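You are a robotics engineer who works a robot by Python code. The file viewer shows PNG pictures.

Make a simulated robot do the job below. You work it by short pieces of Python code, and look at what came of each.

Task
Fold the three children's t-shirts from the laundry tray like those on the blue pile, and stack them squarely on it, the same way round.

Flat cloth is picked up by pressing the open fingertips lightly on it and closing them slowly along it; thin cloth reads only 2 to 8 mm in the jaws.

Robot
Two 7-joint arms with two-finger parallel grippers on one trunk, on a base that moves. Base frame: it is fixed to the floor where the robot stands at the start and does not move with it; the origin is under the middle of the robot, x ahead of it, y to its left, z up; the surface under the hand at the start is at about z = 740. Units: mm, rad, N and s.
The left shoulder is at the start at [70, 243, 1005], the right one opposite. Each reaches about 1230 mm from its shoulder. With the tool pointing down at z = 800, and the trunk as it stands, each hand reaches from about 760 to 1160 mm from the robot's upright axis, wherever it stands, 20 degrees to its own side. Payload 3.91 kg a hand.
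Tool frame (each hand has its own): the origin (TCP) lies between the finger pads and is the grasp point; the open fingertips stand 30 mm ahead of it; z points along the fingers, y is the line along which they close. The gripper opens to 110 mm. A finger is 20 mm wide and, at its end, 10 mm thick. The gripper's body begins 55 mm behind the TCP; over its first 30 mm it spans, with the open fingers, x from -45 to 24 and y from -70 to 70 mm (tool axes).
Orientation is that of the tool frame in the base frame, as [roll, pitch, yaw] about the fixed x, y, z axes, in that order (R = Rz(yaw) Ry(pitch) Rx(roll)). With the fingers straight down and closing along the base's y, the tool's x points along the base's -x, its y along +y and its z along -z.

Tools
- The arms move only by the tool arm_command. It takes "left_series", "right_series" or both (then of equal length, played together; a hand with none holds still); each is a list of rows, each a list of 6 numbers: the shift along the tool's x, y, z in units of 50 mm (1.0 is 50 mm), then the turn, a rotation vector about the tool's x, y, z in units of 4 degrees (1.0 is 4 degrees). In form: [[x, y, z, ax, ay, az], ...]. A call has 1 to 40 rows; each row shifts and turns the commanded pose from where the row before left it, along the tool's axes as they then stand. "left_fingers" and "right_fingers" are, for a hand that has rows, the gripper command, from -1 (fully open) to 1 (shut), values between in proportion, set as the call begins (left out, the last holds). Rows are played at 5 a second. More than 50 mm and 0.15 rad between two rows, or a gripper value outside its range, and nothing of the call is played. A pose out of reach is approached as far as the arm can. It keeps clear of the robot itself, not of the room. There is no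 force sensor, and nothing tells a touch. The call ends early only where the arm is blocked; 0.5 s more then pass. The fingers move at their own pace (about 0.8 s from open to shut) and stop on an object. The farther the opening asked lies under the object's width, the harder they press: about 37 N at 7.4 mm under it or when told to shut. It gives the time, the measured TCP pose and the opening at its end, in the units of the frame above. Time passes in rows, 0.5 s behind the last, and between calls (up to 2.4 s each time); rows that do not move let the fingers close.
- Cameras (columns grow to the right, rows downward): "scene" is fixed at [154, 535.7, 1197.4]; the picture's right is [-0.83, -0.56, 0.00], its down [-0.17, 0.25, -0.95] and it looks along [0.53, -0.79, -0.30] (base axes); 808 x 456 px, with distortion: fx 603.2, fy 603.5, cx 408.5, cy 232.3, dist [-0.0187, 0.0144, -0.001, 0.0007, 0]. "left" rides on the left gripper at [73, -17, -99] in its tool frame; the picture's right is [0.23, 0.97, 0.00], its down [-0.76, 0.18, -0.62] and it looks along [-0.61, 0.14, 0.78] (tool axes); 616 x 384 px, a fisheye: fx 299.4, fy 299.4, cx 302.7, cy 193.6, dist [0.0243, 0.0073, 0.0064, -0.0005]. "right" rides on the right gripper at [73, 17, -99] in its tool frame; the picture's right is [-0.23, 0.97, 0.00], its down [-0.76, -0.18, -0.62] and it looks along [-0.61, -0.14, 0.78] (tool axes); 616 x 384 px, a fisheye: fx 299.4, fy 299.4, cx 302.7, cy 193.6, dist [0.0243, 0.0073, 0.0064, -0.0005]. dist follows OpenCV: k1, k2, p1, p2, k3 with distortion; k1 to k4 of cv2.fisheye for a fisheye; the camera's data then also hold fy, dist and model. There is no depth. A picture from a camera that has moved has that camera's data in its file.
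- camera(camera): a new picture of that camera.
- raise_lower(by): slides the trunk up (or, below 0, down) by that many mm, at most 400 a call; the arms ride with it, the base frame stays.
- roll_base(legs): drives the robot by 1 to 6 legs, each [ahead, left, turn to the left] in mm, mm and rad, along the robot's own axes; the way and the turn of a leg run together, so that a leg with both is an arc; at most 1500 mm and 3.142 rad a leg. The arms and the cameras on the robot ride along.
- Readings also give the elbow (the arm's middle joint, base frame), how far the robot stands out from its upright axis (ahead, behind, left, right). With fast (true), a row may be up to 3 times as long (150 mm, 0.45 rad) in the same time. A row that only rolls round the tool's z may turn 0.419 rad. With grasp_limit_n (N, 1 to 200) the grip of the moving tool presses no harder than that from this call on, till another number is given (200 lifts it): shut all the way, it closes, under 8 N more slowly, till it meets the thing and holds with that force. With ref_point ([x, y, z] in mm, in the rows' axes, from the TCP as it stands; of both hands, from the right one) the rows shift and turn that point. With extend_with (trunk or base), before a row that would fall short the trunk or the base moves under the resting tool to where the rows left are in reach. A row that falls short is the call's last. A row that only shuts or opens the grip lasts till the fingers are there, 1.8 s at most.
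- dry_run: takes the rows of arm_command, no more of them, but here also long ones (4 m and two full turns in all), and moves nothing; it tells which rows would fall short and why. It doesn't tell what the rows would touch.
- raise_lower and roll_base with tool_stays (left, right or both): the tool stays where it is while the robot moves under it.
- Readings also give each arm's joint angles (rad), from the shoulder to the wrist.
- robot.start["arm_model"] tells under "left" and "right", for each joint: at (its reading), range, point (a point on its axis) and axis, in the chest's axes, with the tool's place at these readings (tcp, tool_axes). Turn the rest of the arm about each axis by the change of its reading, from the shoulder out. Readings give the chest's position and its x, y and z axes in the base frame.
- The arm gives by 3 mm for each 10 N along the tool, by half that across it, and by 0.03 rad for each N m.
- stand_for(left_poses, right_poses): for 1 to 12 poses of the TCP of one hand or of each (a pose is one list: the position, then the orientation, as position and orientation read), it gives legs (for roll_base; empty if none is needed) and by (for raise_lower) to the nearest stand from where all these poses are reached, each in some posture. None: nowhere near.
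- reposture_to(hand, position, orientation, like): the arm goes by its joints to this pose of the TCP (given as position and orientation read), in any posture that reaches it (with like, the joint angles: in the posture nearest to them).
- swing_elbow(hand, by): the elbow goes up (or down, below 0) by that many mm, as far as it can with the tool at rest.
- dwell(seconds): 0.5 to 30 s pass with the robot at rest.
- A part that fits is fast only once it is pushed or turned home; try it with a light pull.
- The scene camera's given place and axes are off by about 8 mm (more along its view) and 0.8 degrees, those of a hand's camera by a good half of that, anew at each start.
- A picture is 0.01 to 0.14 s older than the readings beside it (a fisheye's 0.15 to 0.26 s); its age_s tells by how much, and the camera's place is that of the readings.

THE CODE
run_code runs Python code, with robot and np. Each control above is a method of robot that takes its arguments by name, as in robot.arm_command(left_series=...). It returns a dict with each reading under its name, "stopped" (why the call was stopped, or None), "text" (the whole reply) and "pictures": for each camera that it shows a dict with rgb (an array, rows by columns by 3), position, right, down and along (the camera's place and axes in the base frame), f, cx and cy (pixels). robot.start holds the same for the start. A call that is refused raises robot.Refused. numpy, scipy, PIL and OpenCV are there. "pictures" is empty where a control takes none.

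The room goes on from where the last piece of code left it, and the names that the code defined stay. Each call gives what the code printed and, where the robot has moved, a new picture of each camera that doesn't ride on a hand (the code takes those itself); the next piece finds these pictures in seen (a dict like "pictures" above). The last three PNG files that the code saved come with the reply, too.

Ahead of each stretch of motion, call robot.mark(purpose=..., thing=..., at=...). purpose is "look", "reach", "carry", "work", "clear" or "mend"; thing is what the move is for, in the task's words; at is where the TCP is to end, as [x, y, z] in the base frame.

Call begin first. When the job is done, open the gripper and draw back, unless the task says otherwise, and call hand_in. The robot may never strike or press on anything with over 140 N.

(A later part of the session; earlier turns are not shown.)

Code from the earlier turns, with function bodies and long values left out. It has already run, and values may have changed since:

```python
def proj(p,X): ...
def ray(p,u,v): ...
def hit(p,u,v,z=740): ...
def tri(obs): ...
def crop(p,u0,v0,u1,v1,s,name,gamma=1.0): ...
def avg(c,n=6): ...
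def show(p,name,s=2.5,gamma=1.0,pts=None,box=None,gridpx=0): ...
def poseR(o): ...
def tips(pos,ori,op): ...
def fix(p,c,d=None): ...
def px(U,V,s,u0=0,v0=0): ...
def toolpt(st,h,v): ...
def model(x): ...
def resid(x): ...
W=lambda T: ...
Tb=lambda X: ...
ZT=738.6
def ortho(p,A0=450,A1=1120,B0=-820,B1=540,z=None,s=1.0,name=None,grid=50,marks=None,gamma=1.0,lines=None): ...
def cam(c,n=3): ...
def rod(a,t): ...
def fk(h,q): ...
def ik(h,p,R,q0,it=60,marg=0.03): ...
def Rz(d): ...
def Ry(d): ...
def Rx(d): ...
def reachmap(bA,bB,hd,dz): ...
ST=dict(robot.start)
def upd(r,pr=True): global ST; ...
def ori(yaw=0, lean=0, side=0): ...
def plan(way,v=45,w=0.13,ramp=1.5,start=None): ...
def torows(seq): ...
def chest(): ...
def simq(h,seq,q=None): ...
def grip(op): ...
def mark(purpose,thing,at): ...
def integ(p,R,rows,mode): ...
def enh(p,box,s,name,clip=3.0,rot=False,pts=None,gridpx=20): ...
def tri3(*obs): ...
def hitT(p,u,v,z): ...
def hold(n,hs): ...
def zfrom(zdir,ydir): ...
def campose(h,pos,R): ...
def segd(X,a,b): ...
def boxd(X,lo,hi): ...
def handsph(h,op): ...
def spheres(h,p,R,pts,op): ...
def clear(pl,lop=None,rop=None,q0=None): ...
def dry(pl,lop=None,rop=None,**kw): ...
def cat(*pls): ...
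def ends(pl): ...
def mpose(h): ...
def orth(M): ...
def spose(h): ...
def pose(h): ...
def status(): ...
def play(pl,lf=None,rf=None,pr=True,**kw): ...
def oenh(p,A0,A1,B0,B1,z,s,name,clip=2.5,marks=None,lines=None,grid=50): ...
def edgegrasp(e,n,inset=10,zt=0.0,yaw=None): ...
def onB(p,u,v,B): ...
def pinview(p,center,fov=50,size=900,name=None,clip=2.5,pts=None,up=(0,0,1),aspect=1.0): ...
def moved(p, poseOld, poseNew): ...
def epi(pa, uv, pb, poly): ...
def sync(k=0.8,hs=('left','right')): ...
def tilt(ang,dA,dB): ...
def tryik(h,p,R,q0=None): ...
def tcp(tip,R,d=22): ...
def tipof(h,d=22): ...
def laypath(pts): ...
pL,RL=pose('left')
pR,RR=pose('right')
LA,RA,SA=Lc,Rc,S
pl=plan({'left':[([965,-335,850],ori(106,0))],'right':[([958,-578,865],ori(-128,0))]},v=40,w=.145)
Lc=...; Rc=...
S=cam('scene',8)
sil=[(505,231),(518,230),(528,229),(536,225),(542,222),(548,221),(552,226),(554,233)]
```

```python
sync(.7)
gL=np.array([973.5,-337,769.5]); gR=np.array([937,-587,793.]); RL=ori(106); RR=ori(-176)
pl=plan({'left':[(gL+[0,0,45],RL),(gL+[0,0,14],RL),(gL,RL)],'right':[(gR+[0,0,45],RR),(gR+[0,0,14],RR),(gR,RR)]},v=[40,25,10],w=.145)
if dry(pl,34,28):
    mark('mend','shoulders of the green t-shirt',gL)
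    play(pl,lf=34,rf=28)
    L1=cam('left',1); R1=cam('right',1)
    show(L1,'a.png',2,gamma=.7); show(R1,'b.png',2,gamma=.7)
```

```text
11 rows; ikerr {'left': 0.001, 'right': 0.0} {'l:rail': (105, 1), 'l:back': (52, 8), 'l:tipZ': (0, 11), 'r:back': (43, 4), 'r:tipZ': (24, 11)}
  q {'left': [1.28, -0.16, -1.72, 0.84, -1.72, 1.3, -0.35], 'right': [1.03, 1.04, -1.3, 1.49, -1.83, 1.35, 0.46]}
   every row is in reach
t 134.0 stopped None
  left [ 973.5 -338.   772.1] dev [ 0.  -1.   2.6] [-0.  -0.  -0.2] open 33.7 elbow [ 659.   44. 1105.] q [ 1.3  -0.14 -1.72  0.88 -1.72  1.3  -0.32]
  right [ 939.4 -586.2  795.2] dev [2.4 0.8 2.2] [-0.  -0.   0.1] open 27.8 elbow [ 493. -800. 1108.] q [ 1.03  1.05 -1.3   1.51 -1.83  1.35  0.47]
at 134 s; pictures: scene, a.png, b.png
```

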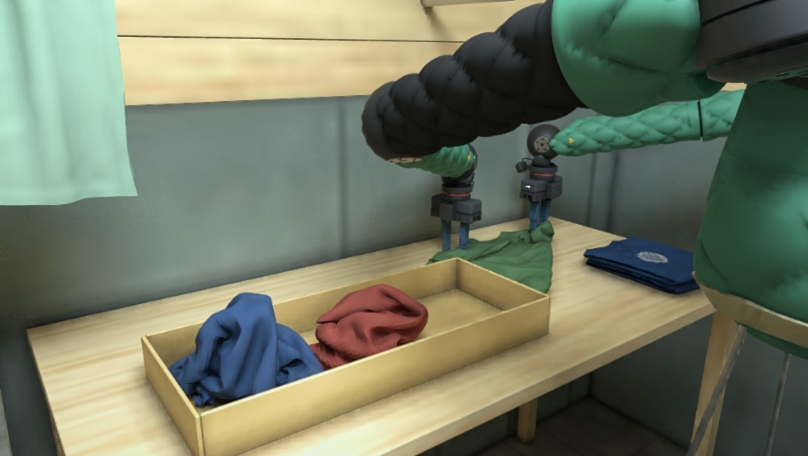

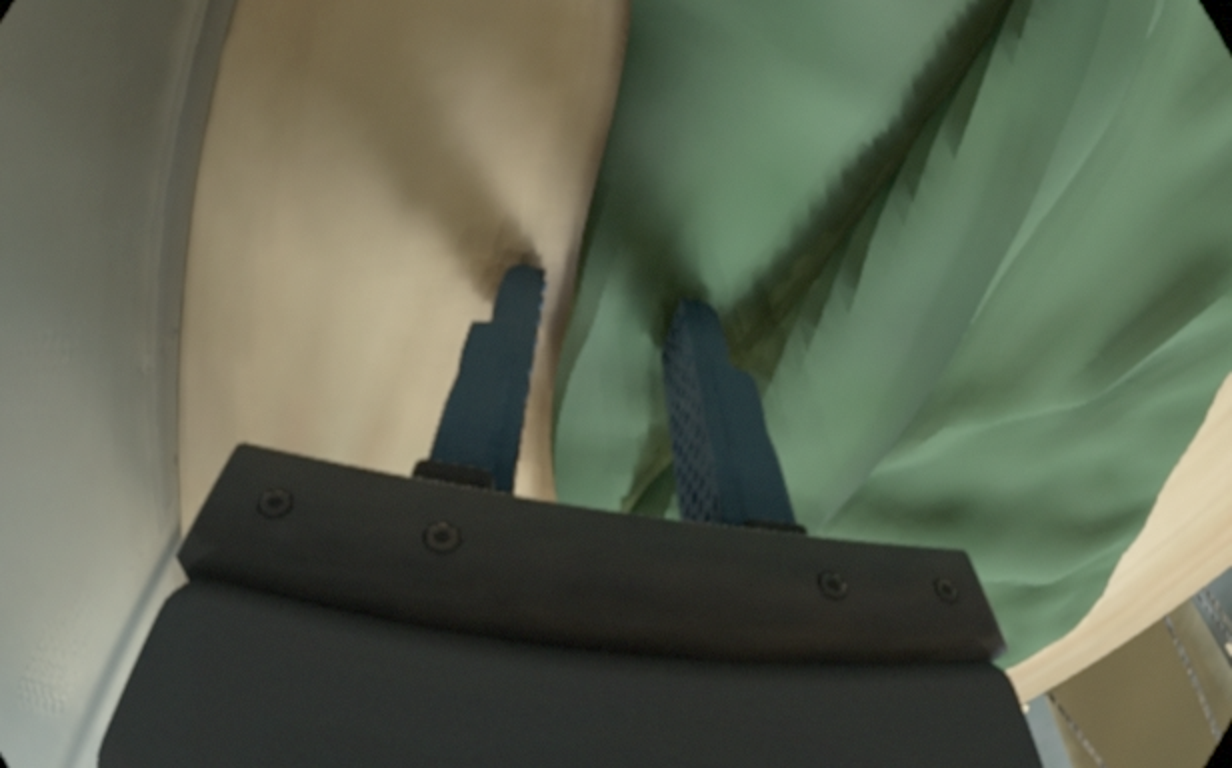

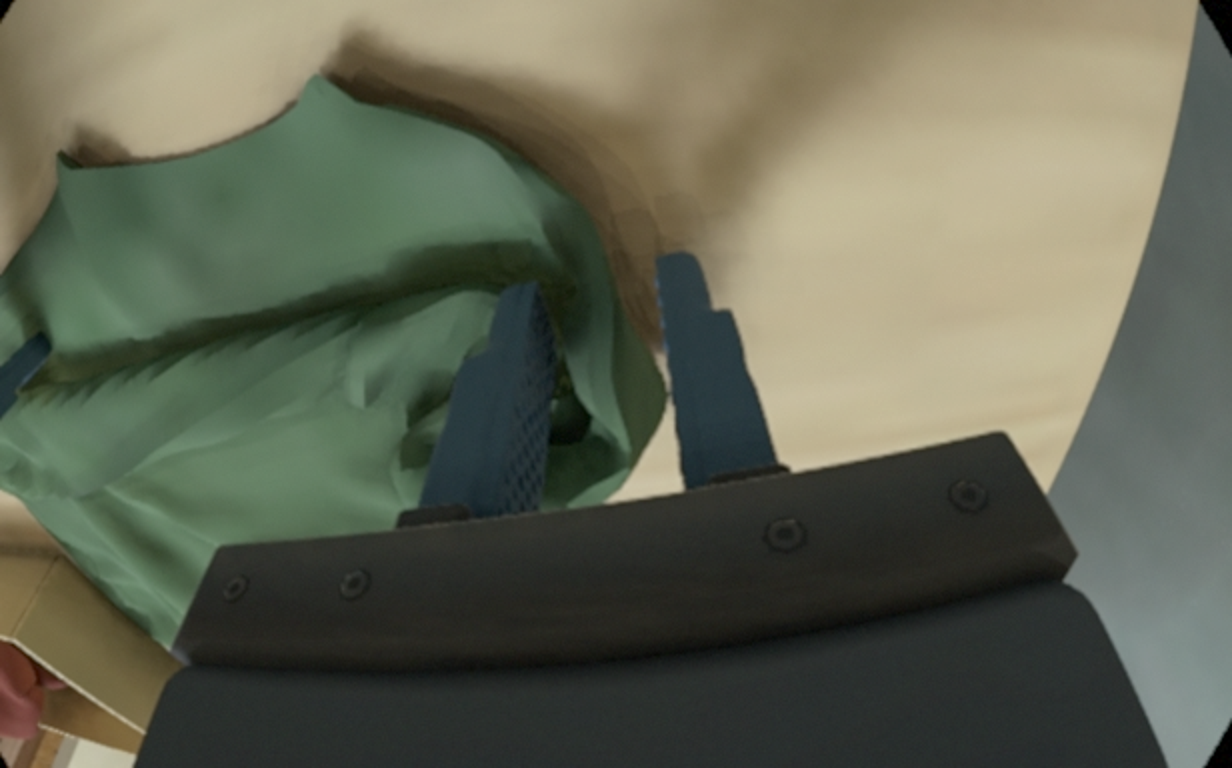

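```python
play(hold(2,['left','right']),lf=0,rf=0)
def TL(f,i=12): return tilt(np.hypot(f,i),f+1e-6,-i)
def TR(f,i=12): return tilt(np.hypot(f,i),f+1e-6,i)
pl=plan(laypath([(935,-455,815,258,TL(5,4)@ori(100),TR(5,4)@ori(-150)),(840,-425,930,270,TL(22)@ori(92),TR(22)@ori(-105)),(690,-385,1060,274,TL(15,15)@ori(90),TR(12,15)@ori(-90)),(615,-360,1205,274,TL(0,18)@ori(90),TR(0,18)@ori(-90))]),v=[30,40,42,40],w=.145)
if ST['left_opening']>1.5 and ST['right_opening']>1.5 and dry(pl):
    mark('work','green t-shirt',pl['left'][-1][0])
    play(pl)
```

```text
t 135.5 stopped None
  left [ 973.2 -338.1  772.1] dev [-0.3 -1.1  2.6] [0.  0.2 0.4] open 3.3 elbow [ 659.   44. 1105.] q [ 1.3  -0.14 -1.72  0.88 -1.72  1.31 -0.31]
  right [ 939.2 -585.9  795. ] dev [2.2 1.1 2. ] [-0.  -0.   0.1] open 2.4 elbow [ 493. -800. 1108.] q [ 1.03  1.05 -1.3   1.51 -1.83  1.35  0.47]
20 rows; ikerr {'left': 0.0, 'right': 0.001} {'l:rail': (40, 15), 'l:towel': (57, 16), 'l:back': (58, 1), 'l:tipZ': (10, 1), 'r:back': (52, 1), 'r:tipZ': (29, 1)}
  q {'left': [1.7, 0.42, -1.37, 2.16, -1.36, 1.4, 0.11], 'right': [1.34, 1.55, -0.96, 2.32, -1.12, 1.6, -0.64]}
   every row is in reach
t 140.3 stopped None
  left [ 616.2 -216.3 1223.9] dev [ 1.2 -0.1 -2. ] [-0.  -0.4  0.3] open 2.8 elbow [ 628.  342. 1328.] q [ 1.7   0.42 -1.36  2.17 -1.38  1.4   0.13]
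  right [ 613.3 -499.2 1228.6] dev [-1.7  4.6  2.7] [ 0.2 -0.4 -0. ] open 2.4 elbow [ 279. -911. 1267.] q [ 1.47  1.56 -1.08  2.34 -1.11  1.59 -0.64]
at 140 s; pictures: scene
```

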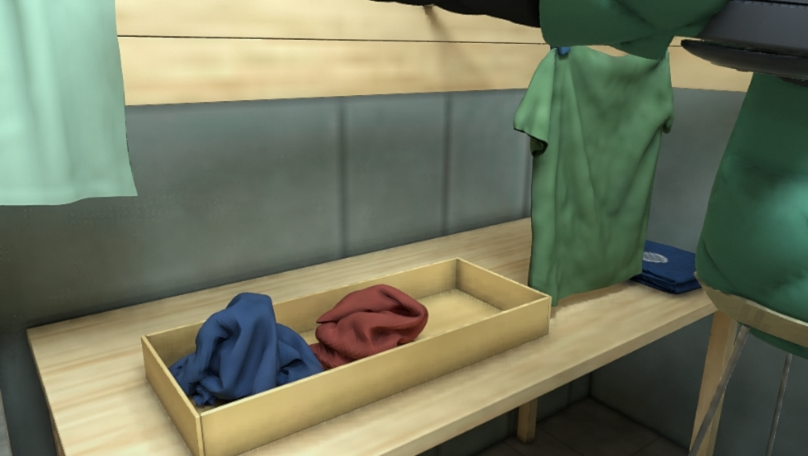

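```python
Lc=cam('left',3); Rc=cam('right',3); S=cam('scene',6)
show(Lc,'a.png',2,gamma=.7); show(Rc,'b.png',2,gamma=.7); enh(S,(460,40,740,340),3.5,'c.png',2)
```

```text
at 145 s; pictures: a.png, b.png, c.png
```

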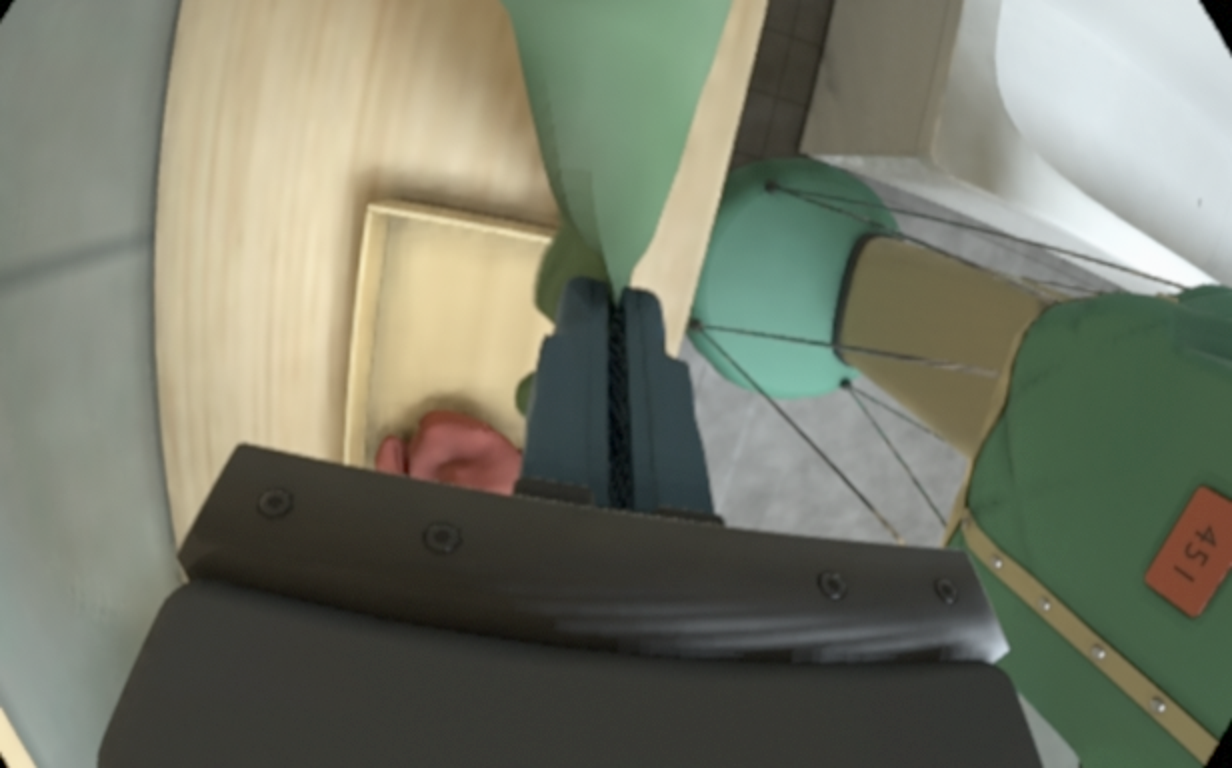

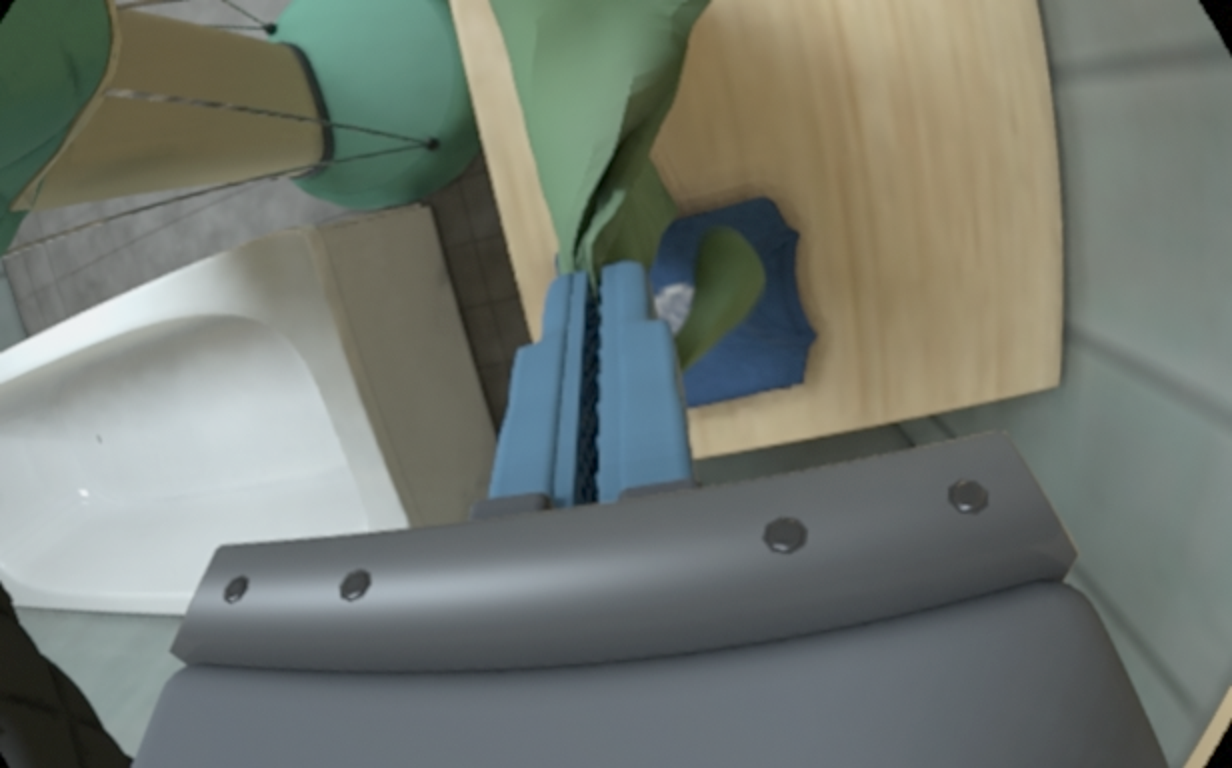

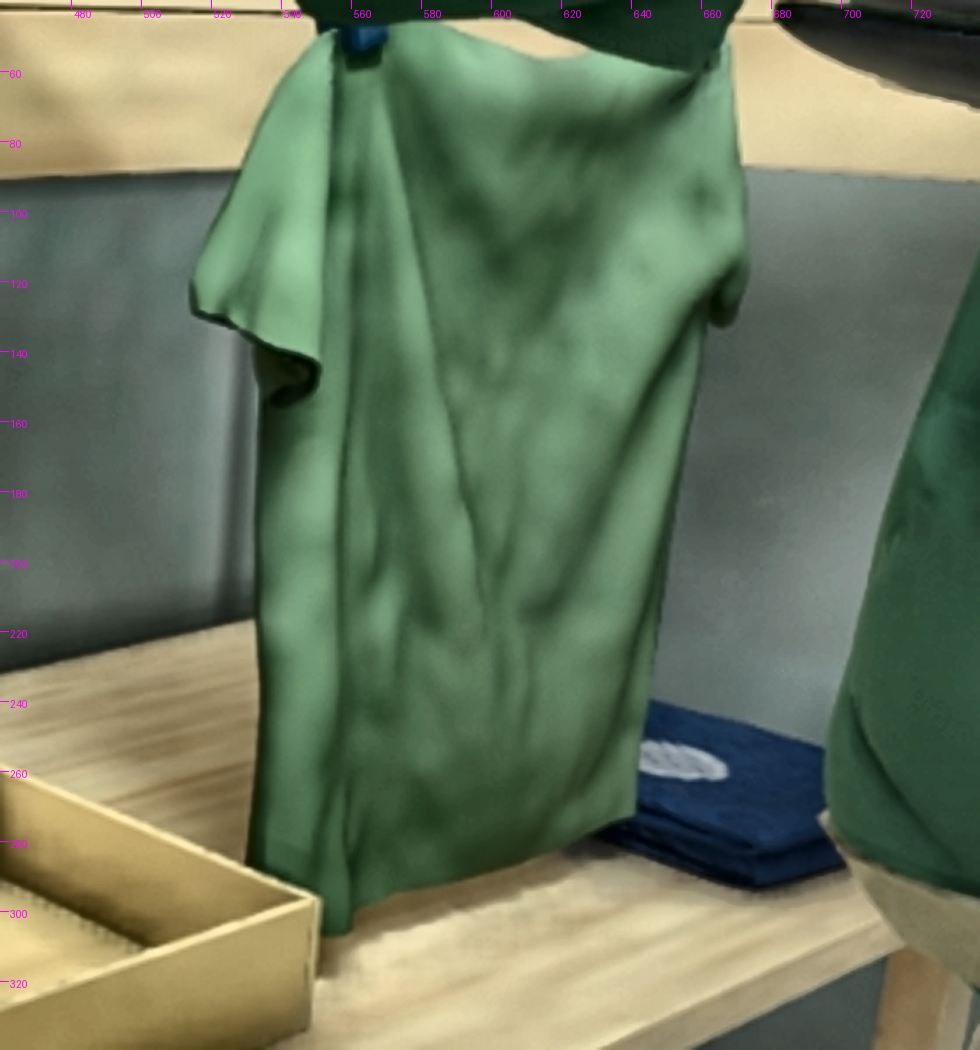

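```python
sync(.7)
pl=plan(laypath([(565,-358,1195,278,TL(0,20)@ori(135),TR(0,20)@ori(-135))]),v=25,w=.13)
if dry(pl):
    mark('work','green t-shirt',pl['left'][-1][0])
    play(pl)
```

```text
8 rows; ikerr {'left': 0.001, 'right': 0.001} {'l:rail': (65, 1), 'l:towel': (66, 1), 'r:rwall': (118, 8)}
  q {'left': [1.73, 0.44, -1.4, 2.27, -1.37, 1.31, 0.98], 'right': [1.45, 1.66, -1.1, 2.41, -1.07, 1.53, 0.11]}
   every row is in reach
t 147.0 stopped None
  left [ 562.7 -213.7 1214.9] dev [-2.3 -2.3 -0.8] [ 0.1 -0.2 -0.2] open 2.8 elbow [ 621.  348. 1346.] q [ 1.75  0.44 -1.4   2.28 -1.37  1.31  0.99]
  right [ 563.8 -506.4 1214.2] dev [-1.2 -1.9 -1.5] [ 0.  -0.1 -0.1] open 2.4 elbow [ 216. -915. 1275.] q [ 1.4   1.68 -1.04  2.42 -1.06  1.52  0.11]
at 147 s; pictures: scene
```

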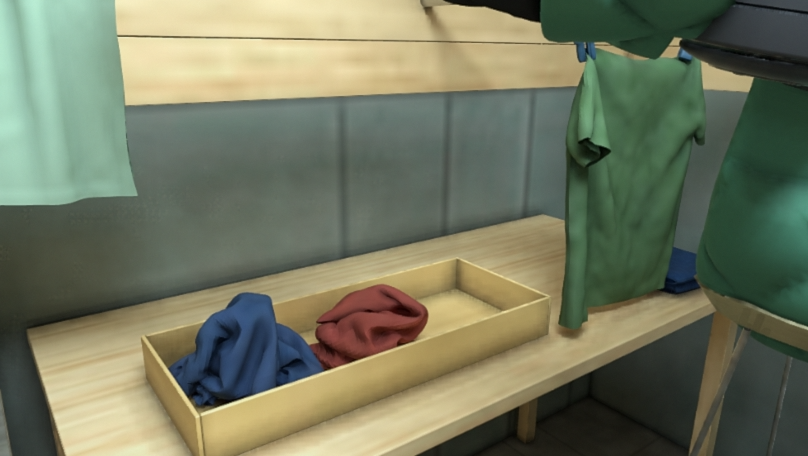

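```python
Lc=cam('left',3); Rc=cam('right',3); S=cam('scene',6)
show(Lc,'a.png',2,gamma=.7); show(Rc,'b.png',2,gamma=.7); enh(S,(480,40,760,340),3.5,'c.png',2)
```

```text
at 148 s; pictures: a.png, b.png, c.png
```

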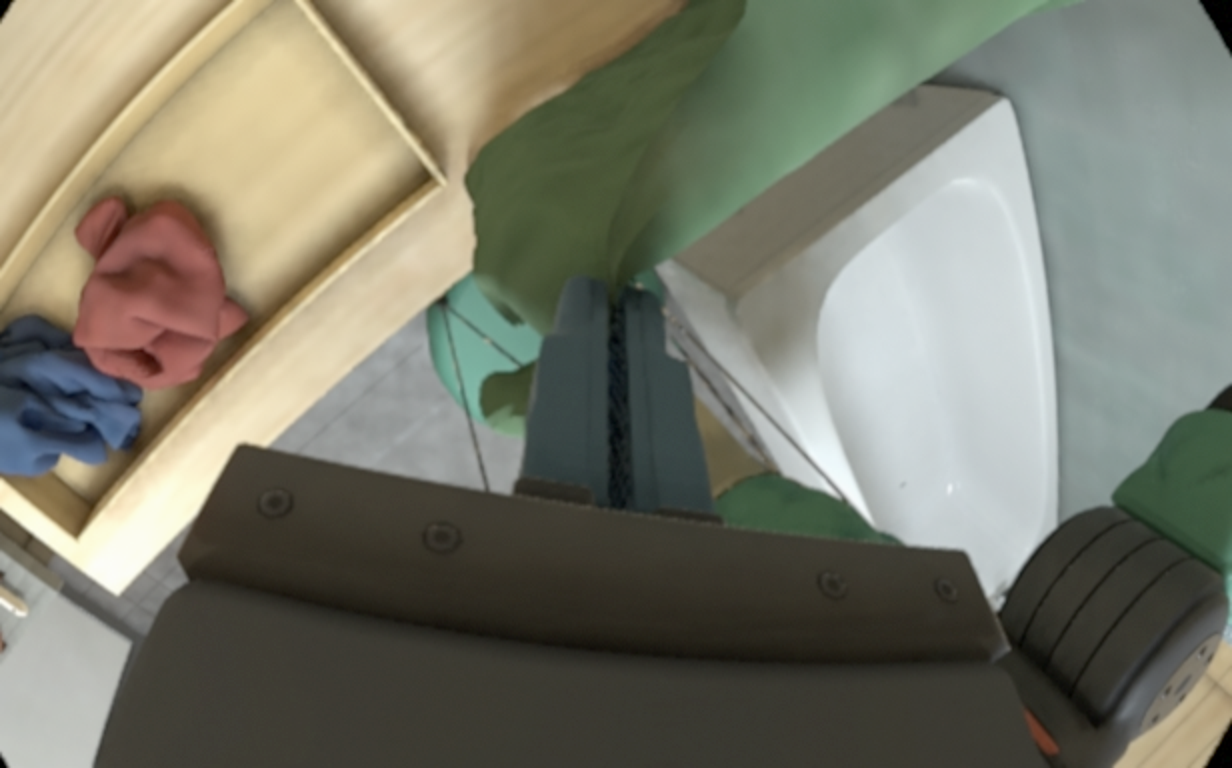

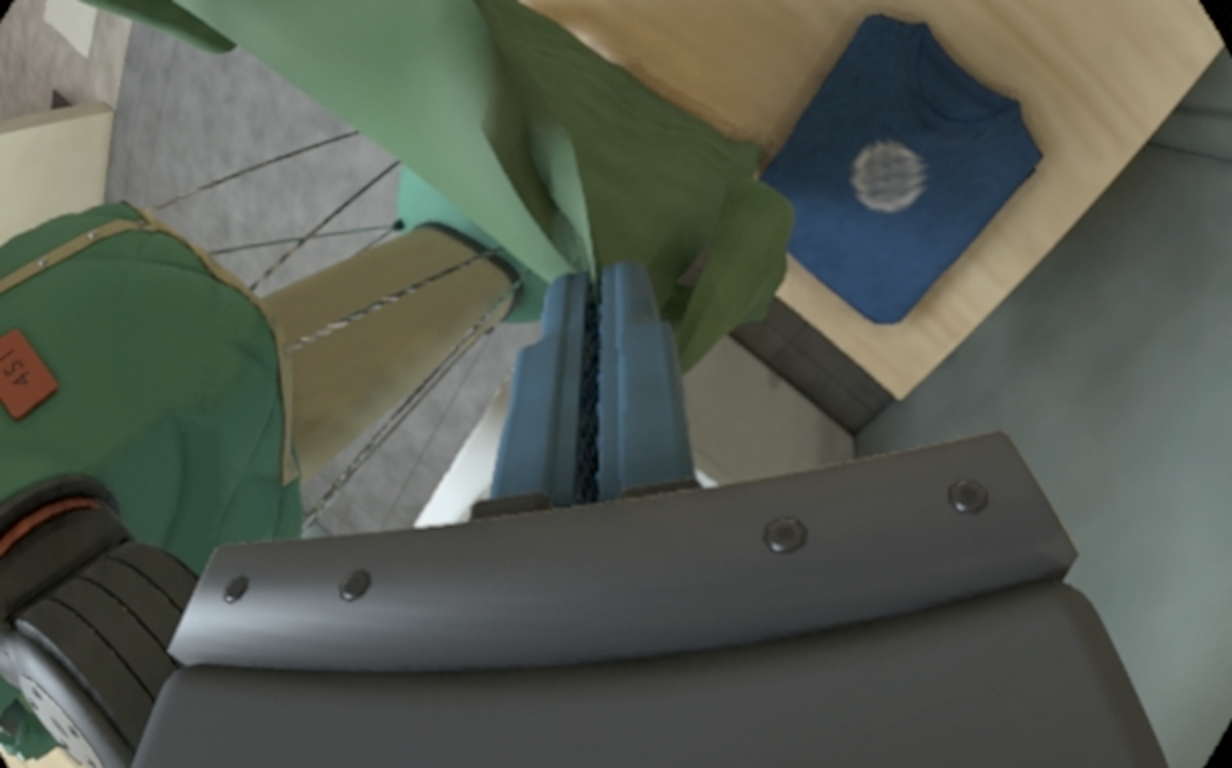

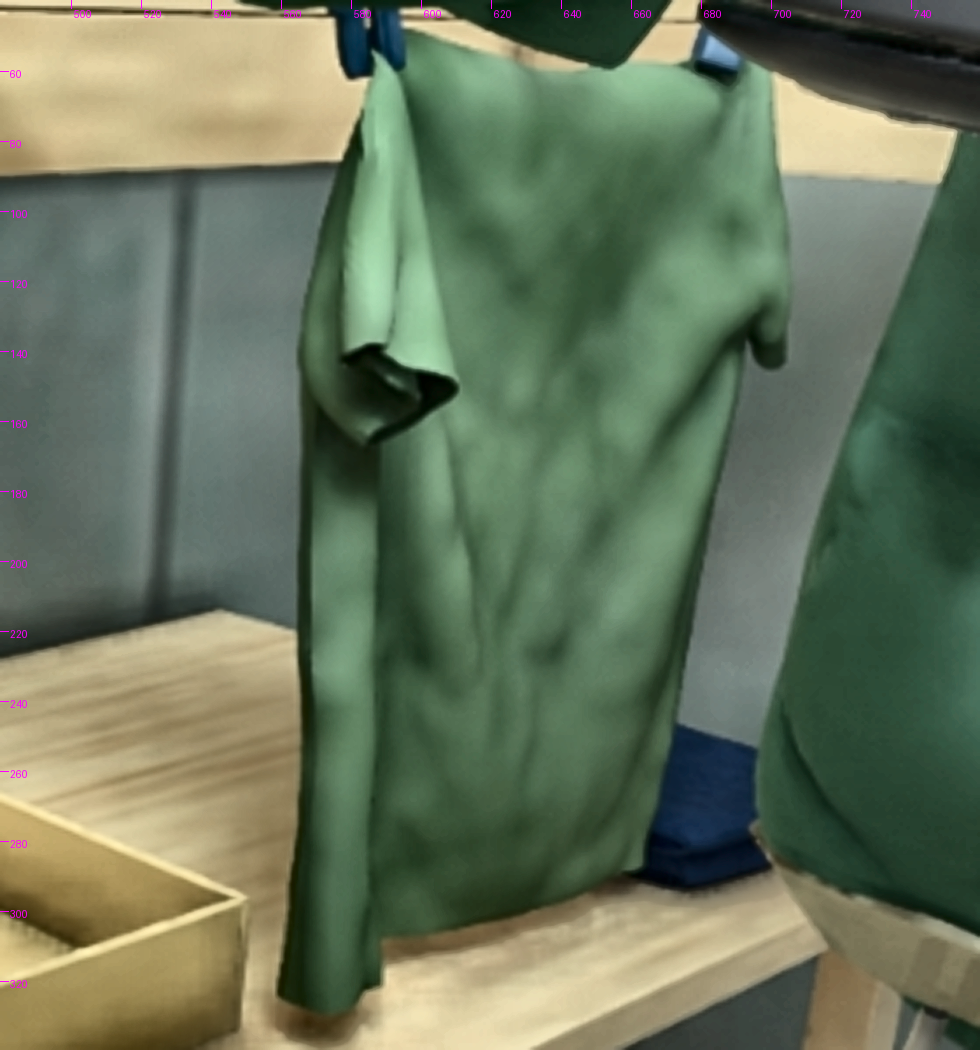

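```python
sync(.7)
pl=plan(laypath([(575,-357,1172,279,TL(6,20)@ori(122),TR(6,20)@ori(-158)),(680,-357,1070,279,TL(22,18)@ori(115),TR(22,18)@ori(-160)),(840,-357,925,279,TL(22,14)@ori(112),TR(22,14)@ori(-155)),(955,-357,815,279,TL(10,10)@ori(108),TR(10,10)@ori(-135)),(1012,-357,757,279,TL(2,6)@ori(100),TR(2,6)@ori(-104))]),v=[30,40,40,36,22],w=.13)
ok=dry(pl)
```

```text
23 rows; ikerr {'left': 0.001, 'right': 0.0} {'l:rail': (58, 10), 'l:towel': (54, 11), 'l:back': (16, 23), 'l:tipZ': (9, 23), 'r:back': (16, 23), 'r:rwall': (117, 4), 'r:tipZ': (9, 23)}
  q {'left': [1.35, 0.04, -1.79, 0.97, -1.59, 1.15, -0.54], 'right': [1.17, 0.87, -1.47, 1.3, -1.69, 1.22, -0.81]}
   every row is in reach
at 148 s; pictures: scene
```

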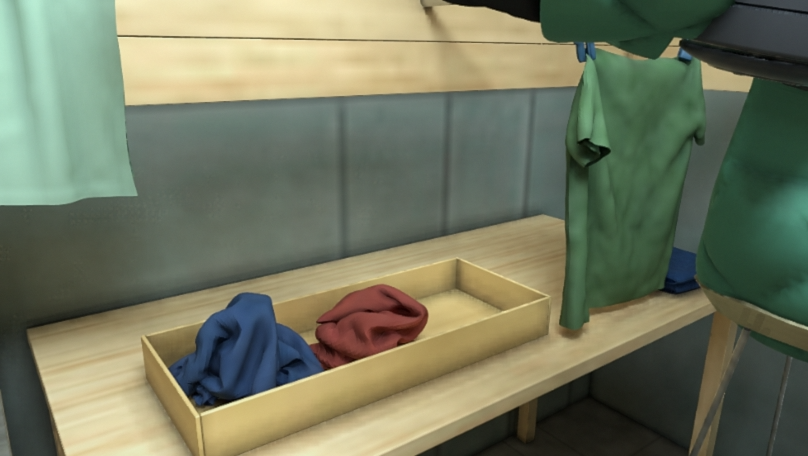

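```python
pl=plan(laypath([(575,-357,1172,279,TL(6,20)@ori(122),TR(6,20)@ori(-158)),(680,-357,1070,279,TL(22,18)@ori(115),TR(22,18)@ori(-160)),(840,-357,925,279,TL(22,14)@ori(112),TR(22,14)@ori(-155)),(955,-357,815,279,TL(10,10)@ori(108),TR(10,10)@ori(-135)),(1010,-357,757,279,TL(4,6)@ori(100),TR(4,6)@ori(-104))]),v=[30,40,40,36,22],w=.13)
mark('work','green t-shirt',pl['left'][-1][0])
play(pl)
Lc=cam('left',2); Rc=cam('right',2); S=cam('scene',4)
show(Lc,'a.png',2,gamma=.7); show(Rc,'b.png',2,gamma=.7); enh(S,(370,180,700,340),4.5,'c.png',2)
```

```text
t 153.2 stopped None
  left [1008.  -215.2  779.2] dev [-0.5  0.   0.4] [-0.1  0.1  0.4] open 3.1 elbow [ 669.  167. 1135.] q [ 1.36  0.08 -1.79  1.07 -1.65  1.12 -0.46]
  right [1010.1 -497.3  780.3] dev [1.7 1.5 1.5] [0.1 0.  0.1] open 2.4 elbow [ 564. -742. 1123.] q [ 1.19  0.9  -1.51  1.36 -1.71  1.17 -0.77]
at 153 s; pictures: scene, a.png, b.png, c.png
```

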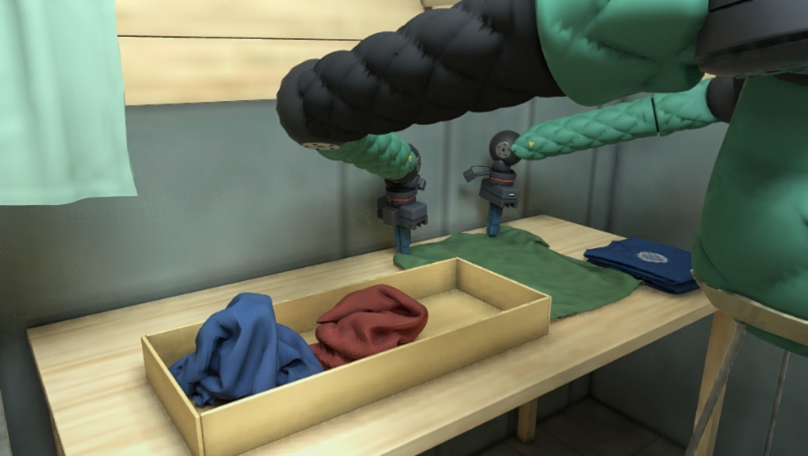

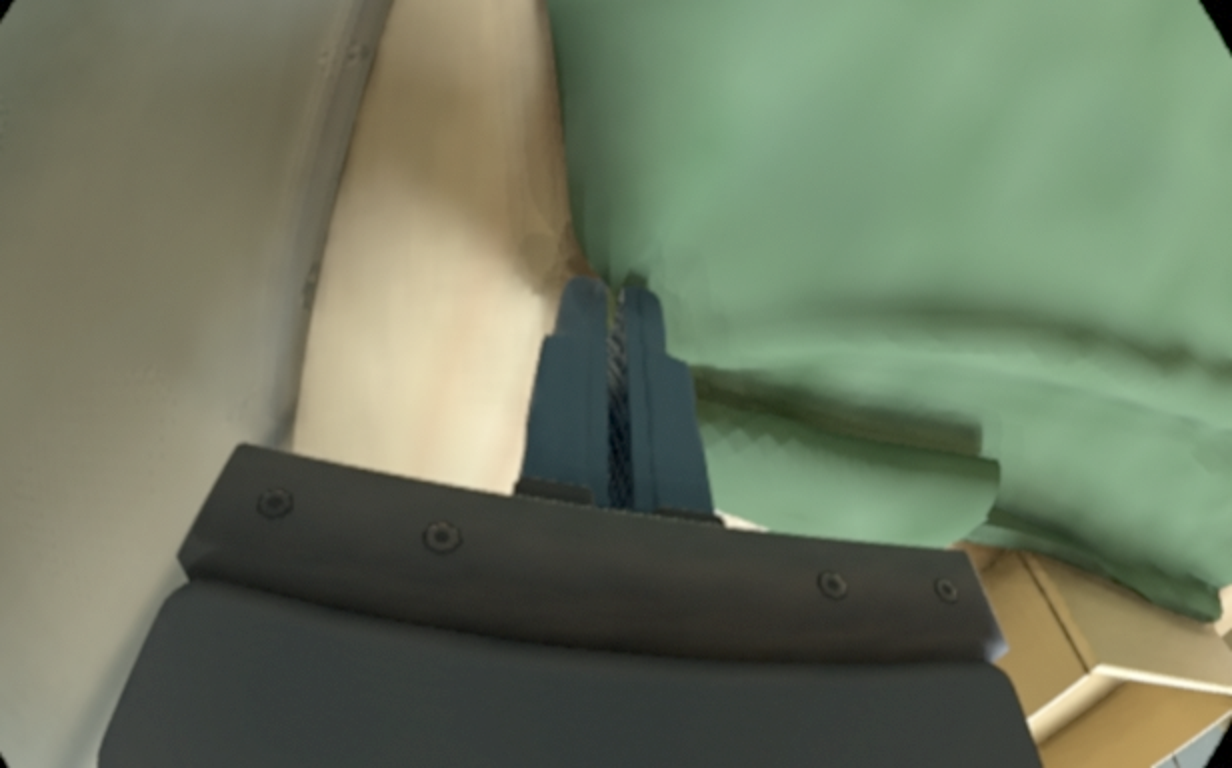

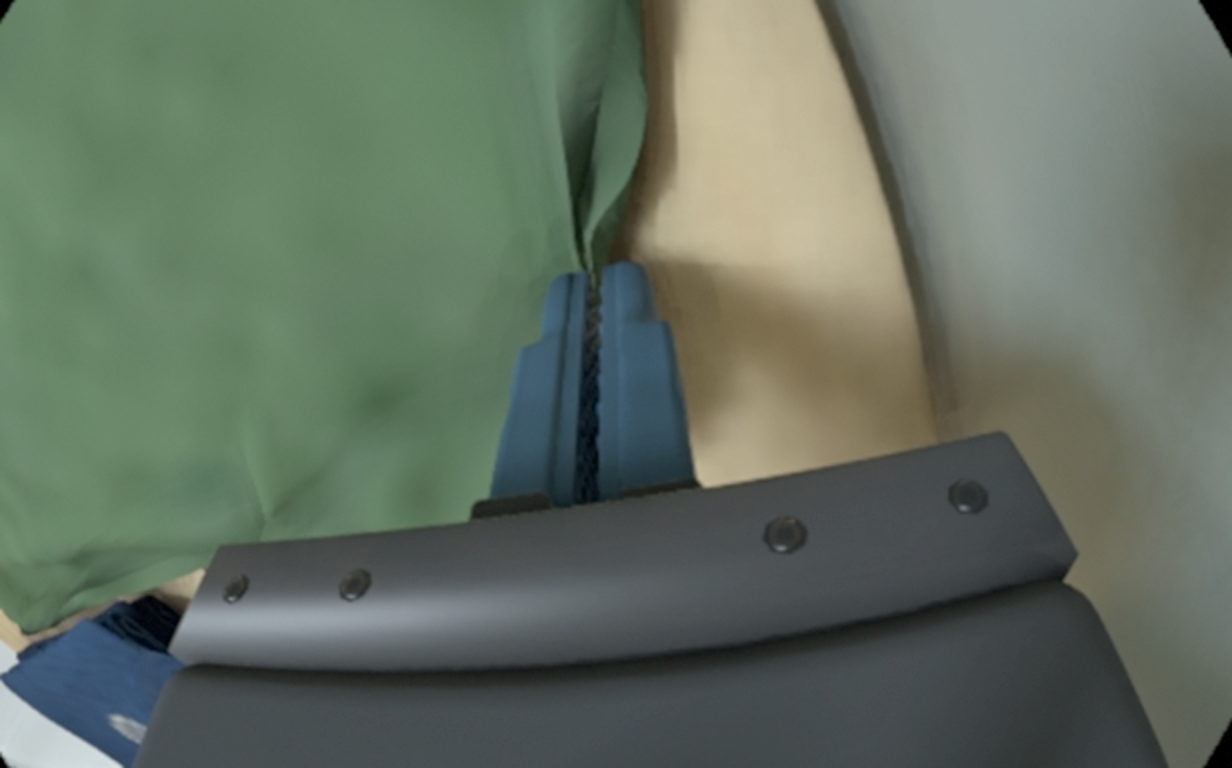

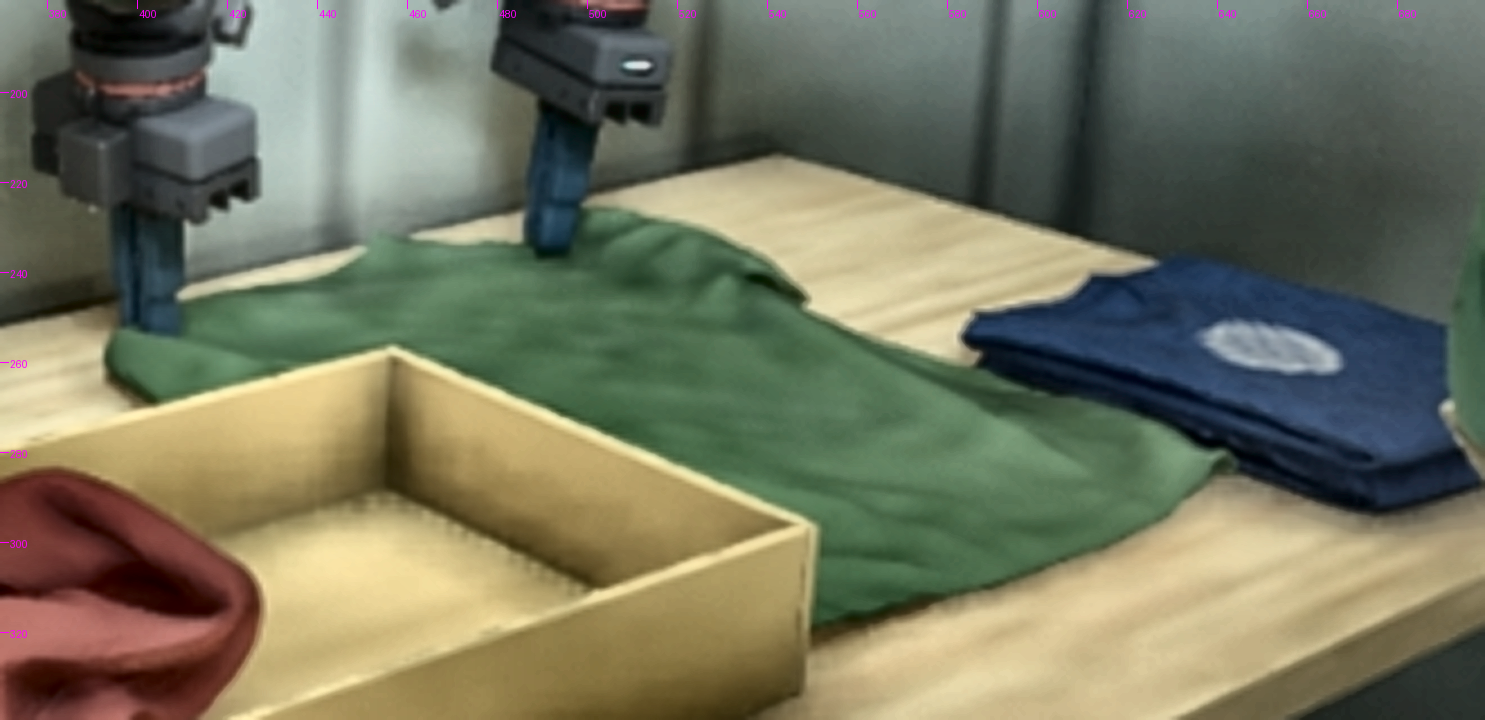

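```python
sync(.7)
pL,RL=pose('left'); pR,RR=pose('right')
pl=plan({'left':[(pL+[0,0,5],RL),(pL+[-10,0,65],TL(6,4)@ori(92)),([930,-240,940],ori(45,-3)),([850,-250,985],ori(5,-12))],
         'right':[(pR+[0,0,5],RR),(pR+[-10,0,65],TR(6,4)@ori(-98)),([800,-470,950],ori(-50,-3)),([610,-400,1000],ori(-5,-14))]},v=[4,32,45,45],w=.145)
if dry(pl,36,36):
    mark('clear','green t-shirt',[850,-250,985])
    play(pl,lf=36,rf=36)
    Lc=cam('left',6); Rc=cam('right',6); S=cam('scene',6)
    oenh(Lc,720,1100,-680,-60,6,2.4,'a.png',2); oenh(Rc,490,900,-680,-100,6,2.4,'b.png',2); enh(S,(370,200,680,340),5,'c.png',2)
```

```text
17 rows; ikerr {'left': 0.001, 'right': 0.0} {'l:rail': (13, 15), 'l:towel': (112, 17), 'l:back': (22, 1), 'l:tipZ': (10, 1), 'r:rail': (109, 14), 'r:back': (20, 1), 'r:tipZ': (11, 1)}
  q {'left': [1.54, 0.16, -1.69, 1.46, -1.38, 1.5, -1.86], 'right': [1.38, 1.24, -1.53, 2.36, -1.48, 1.59, -1.85]}
   every row is in reach
t 157.4 stopped None
  left [ 848.8 -250.2  985.5] dev [-1.2 -0.2  0.5] [0.2 0.1 0.2] open 35.8 elbow [ 679.  210. 1240.] q [ 1.57  0.16 -1.7   1.49 -1.37  1.5  -1.84]
  right [ 607.  -401.2  998.6] dev [-3.  -1.2 -1.4] [0.2 0.1 0. ] open 36.4 elbow [ 436. -856. 1214.] q [ 1.4   1.25 -1.53  2.38 -1.47  1.59 -1.84]
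at 157 s; pictures: scene, a.png, b.png, c.png
```

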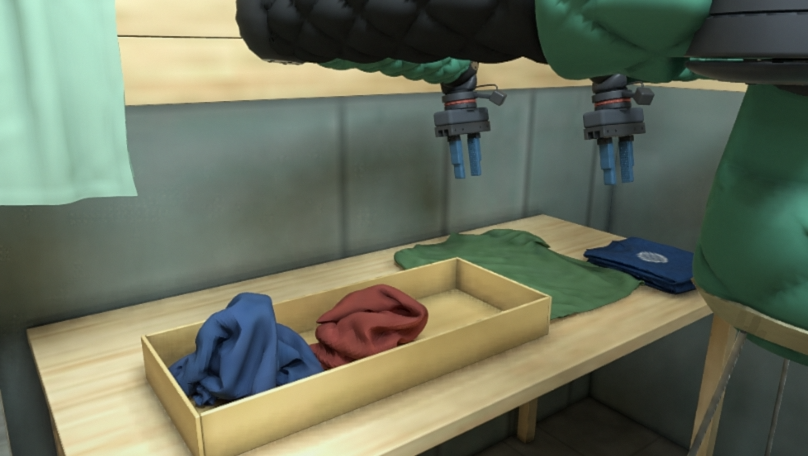

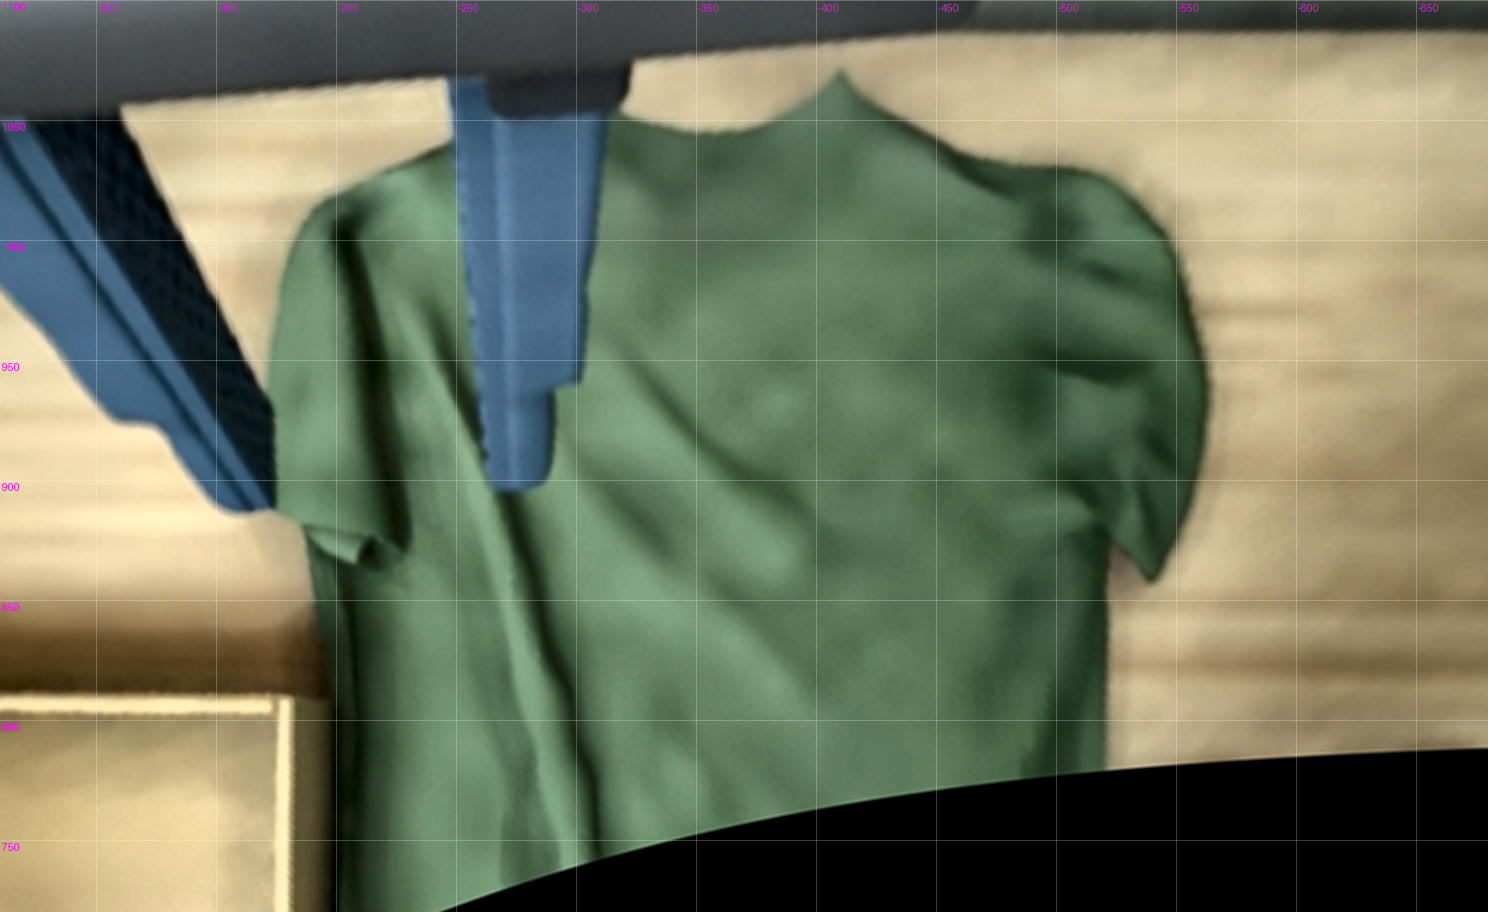

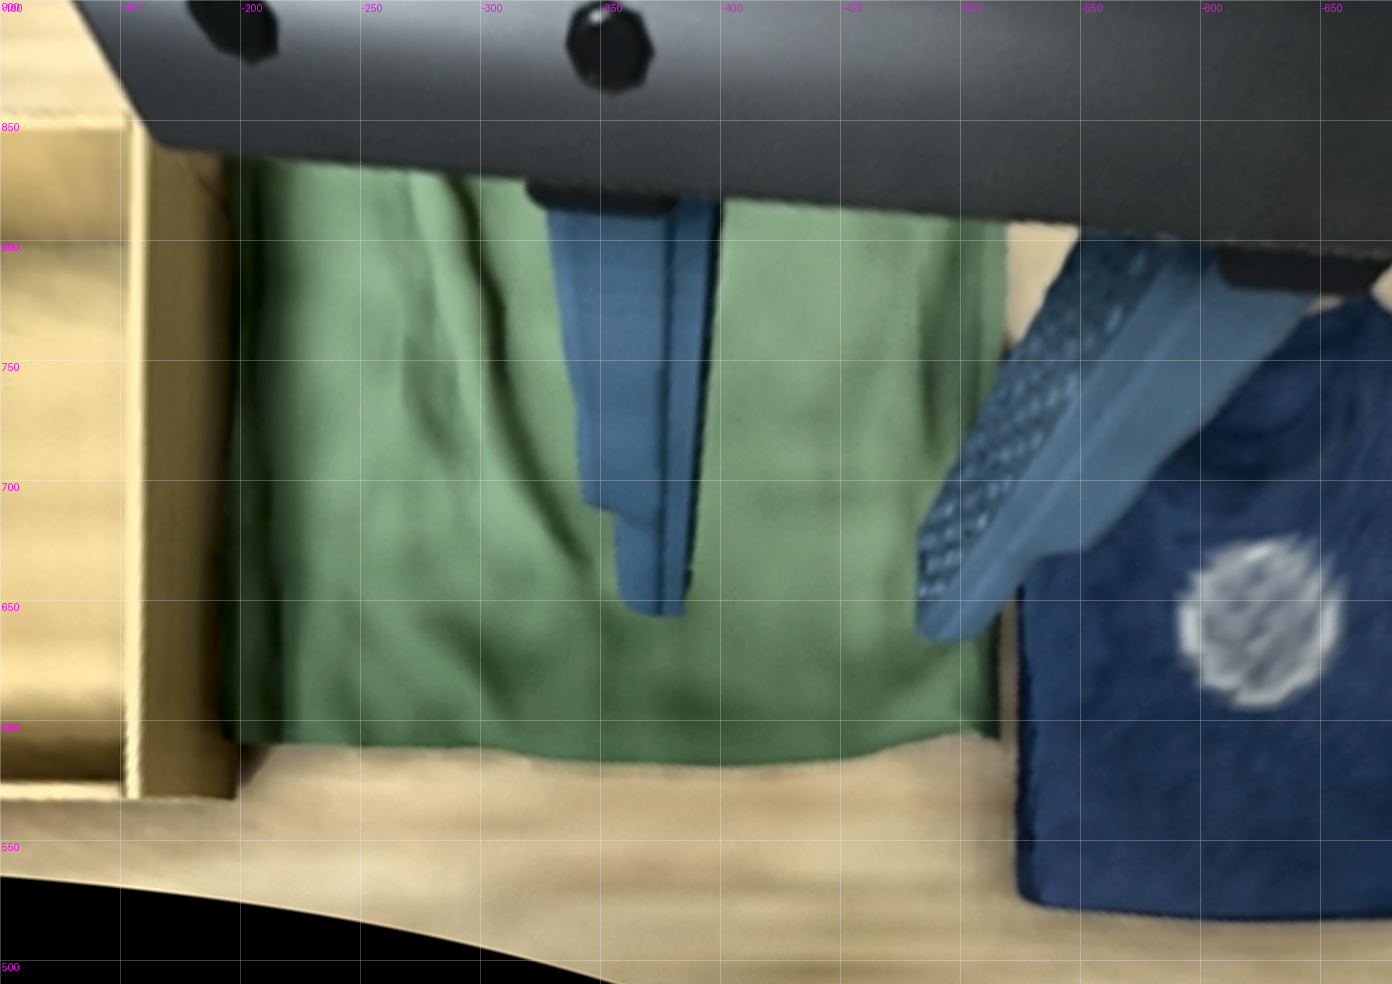

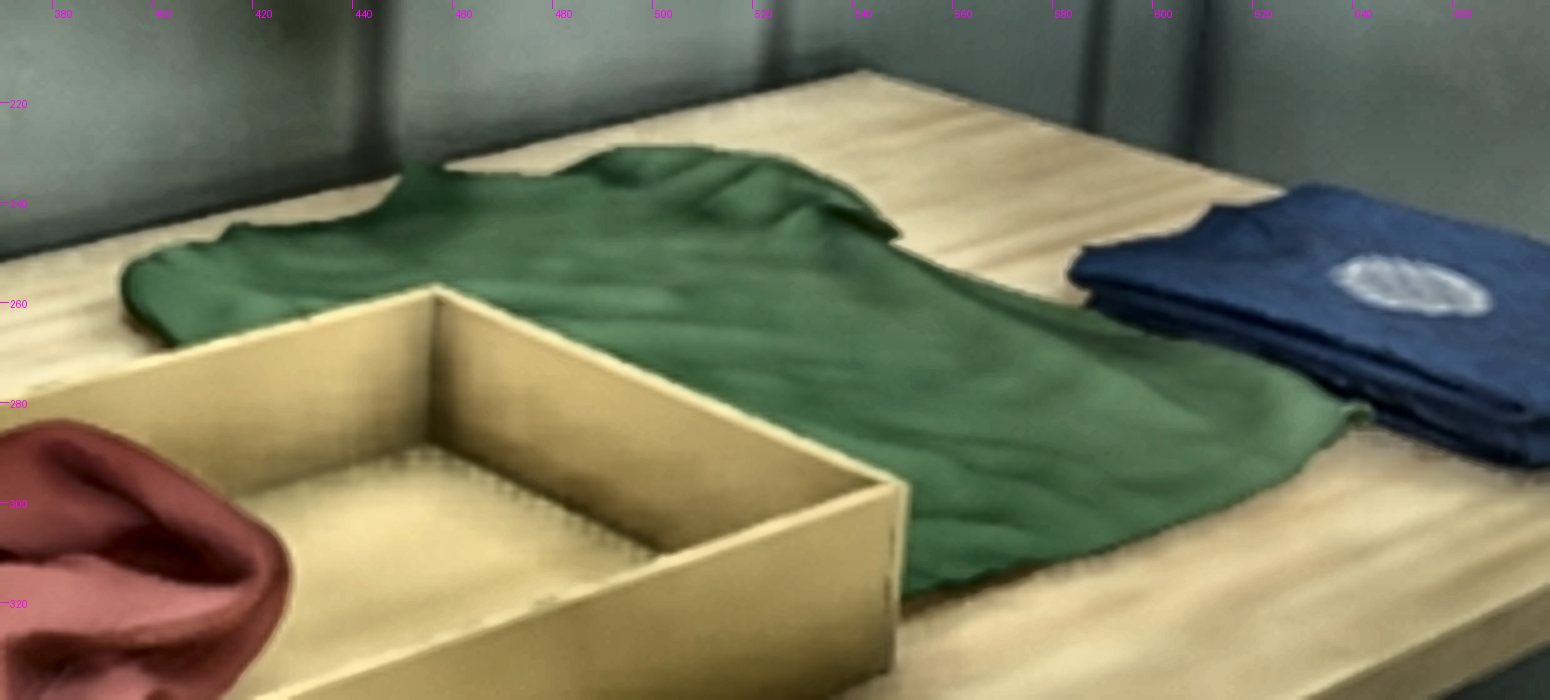

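```python
def dry(pl,lop=None,rop=None,lim=None,**kw):
    q,b=clear(pl,lop,rop); a={}
    for h in pl:
        s=pl[h]
        if len(s)>41: idx=np.unique(np.linspace(0,len(s)-1,41).round().astype(int)); s=[s[i] for i in idx]
        a[h+'_series']=torows(s)
    r=robot.dry_run(**a,**kw); print('  ',r['text'])
    L={'rail':25,'towel':30,'back':12,'rwall':40,'tray':2,'bodyZ':10,'arms':15}; L.update(lim or {})
    bad={k:int(d) for k,(d,i) in b.items() if d<L.get(k.split(':')[-1],-99)}
    if bad: print('   TOO CLOSE',bad)
    return 'every row' in r['text'] and not bad
LA,RA,SA=Lc,Rc,S
sync(.7)
pl=plan({'left':[([880,-185,860],ori(0,-5))],'right':[([585,-240,860],ori(0,-5))]},v=42)
if dry(pl,40,40):
    mark('reach','left side of the green t-shirt',[880,-185,860])
    play(pl,lf=40,rf=40)
    Lc=cam('left',6); Rc=cam('right',6)
    oenh(Lc,820,1020,-300,-100,15,5,'a.png',3,grid=20); enh(Rc,(200,20,480,230),5,'b.png',3); oenh(Rc,540,720,-340,-160,10,5,'c.png',3,grid=20)
```

```text
7 rows; ikerr {'left': 0.0, 'right': 0.0} {'l:rail': (19, 1), 'l:towel': (89, 7), 'r:tray': (25, 7)}
  q {'left': [1.46, 0.22, -1.8, 1.45, -1.56, 1.34, -2.01], 'right': [1.23, 0.88, -1.68, 2.34, -1.9, 1.46, -1.56]}
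   every row is in reach
   TOO CLOSE {'l:rail': 19}
at 157 s; pictures: scene
```

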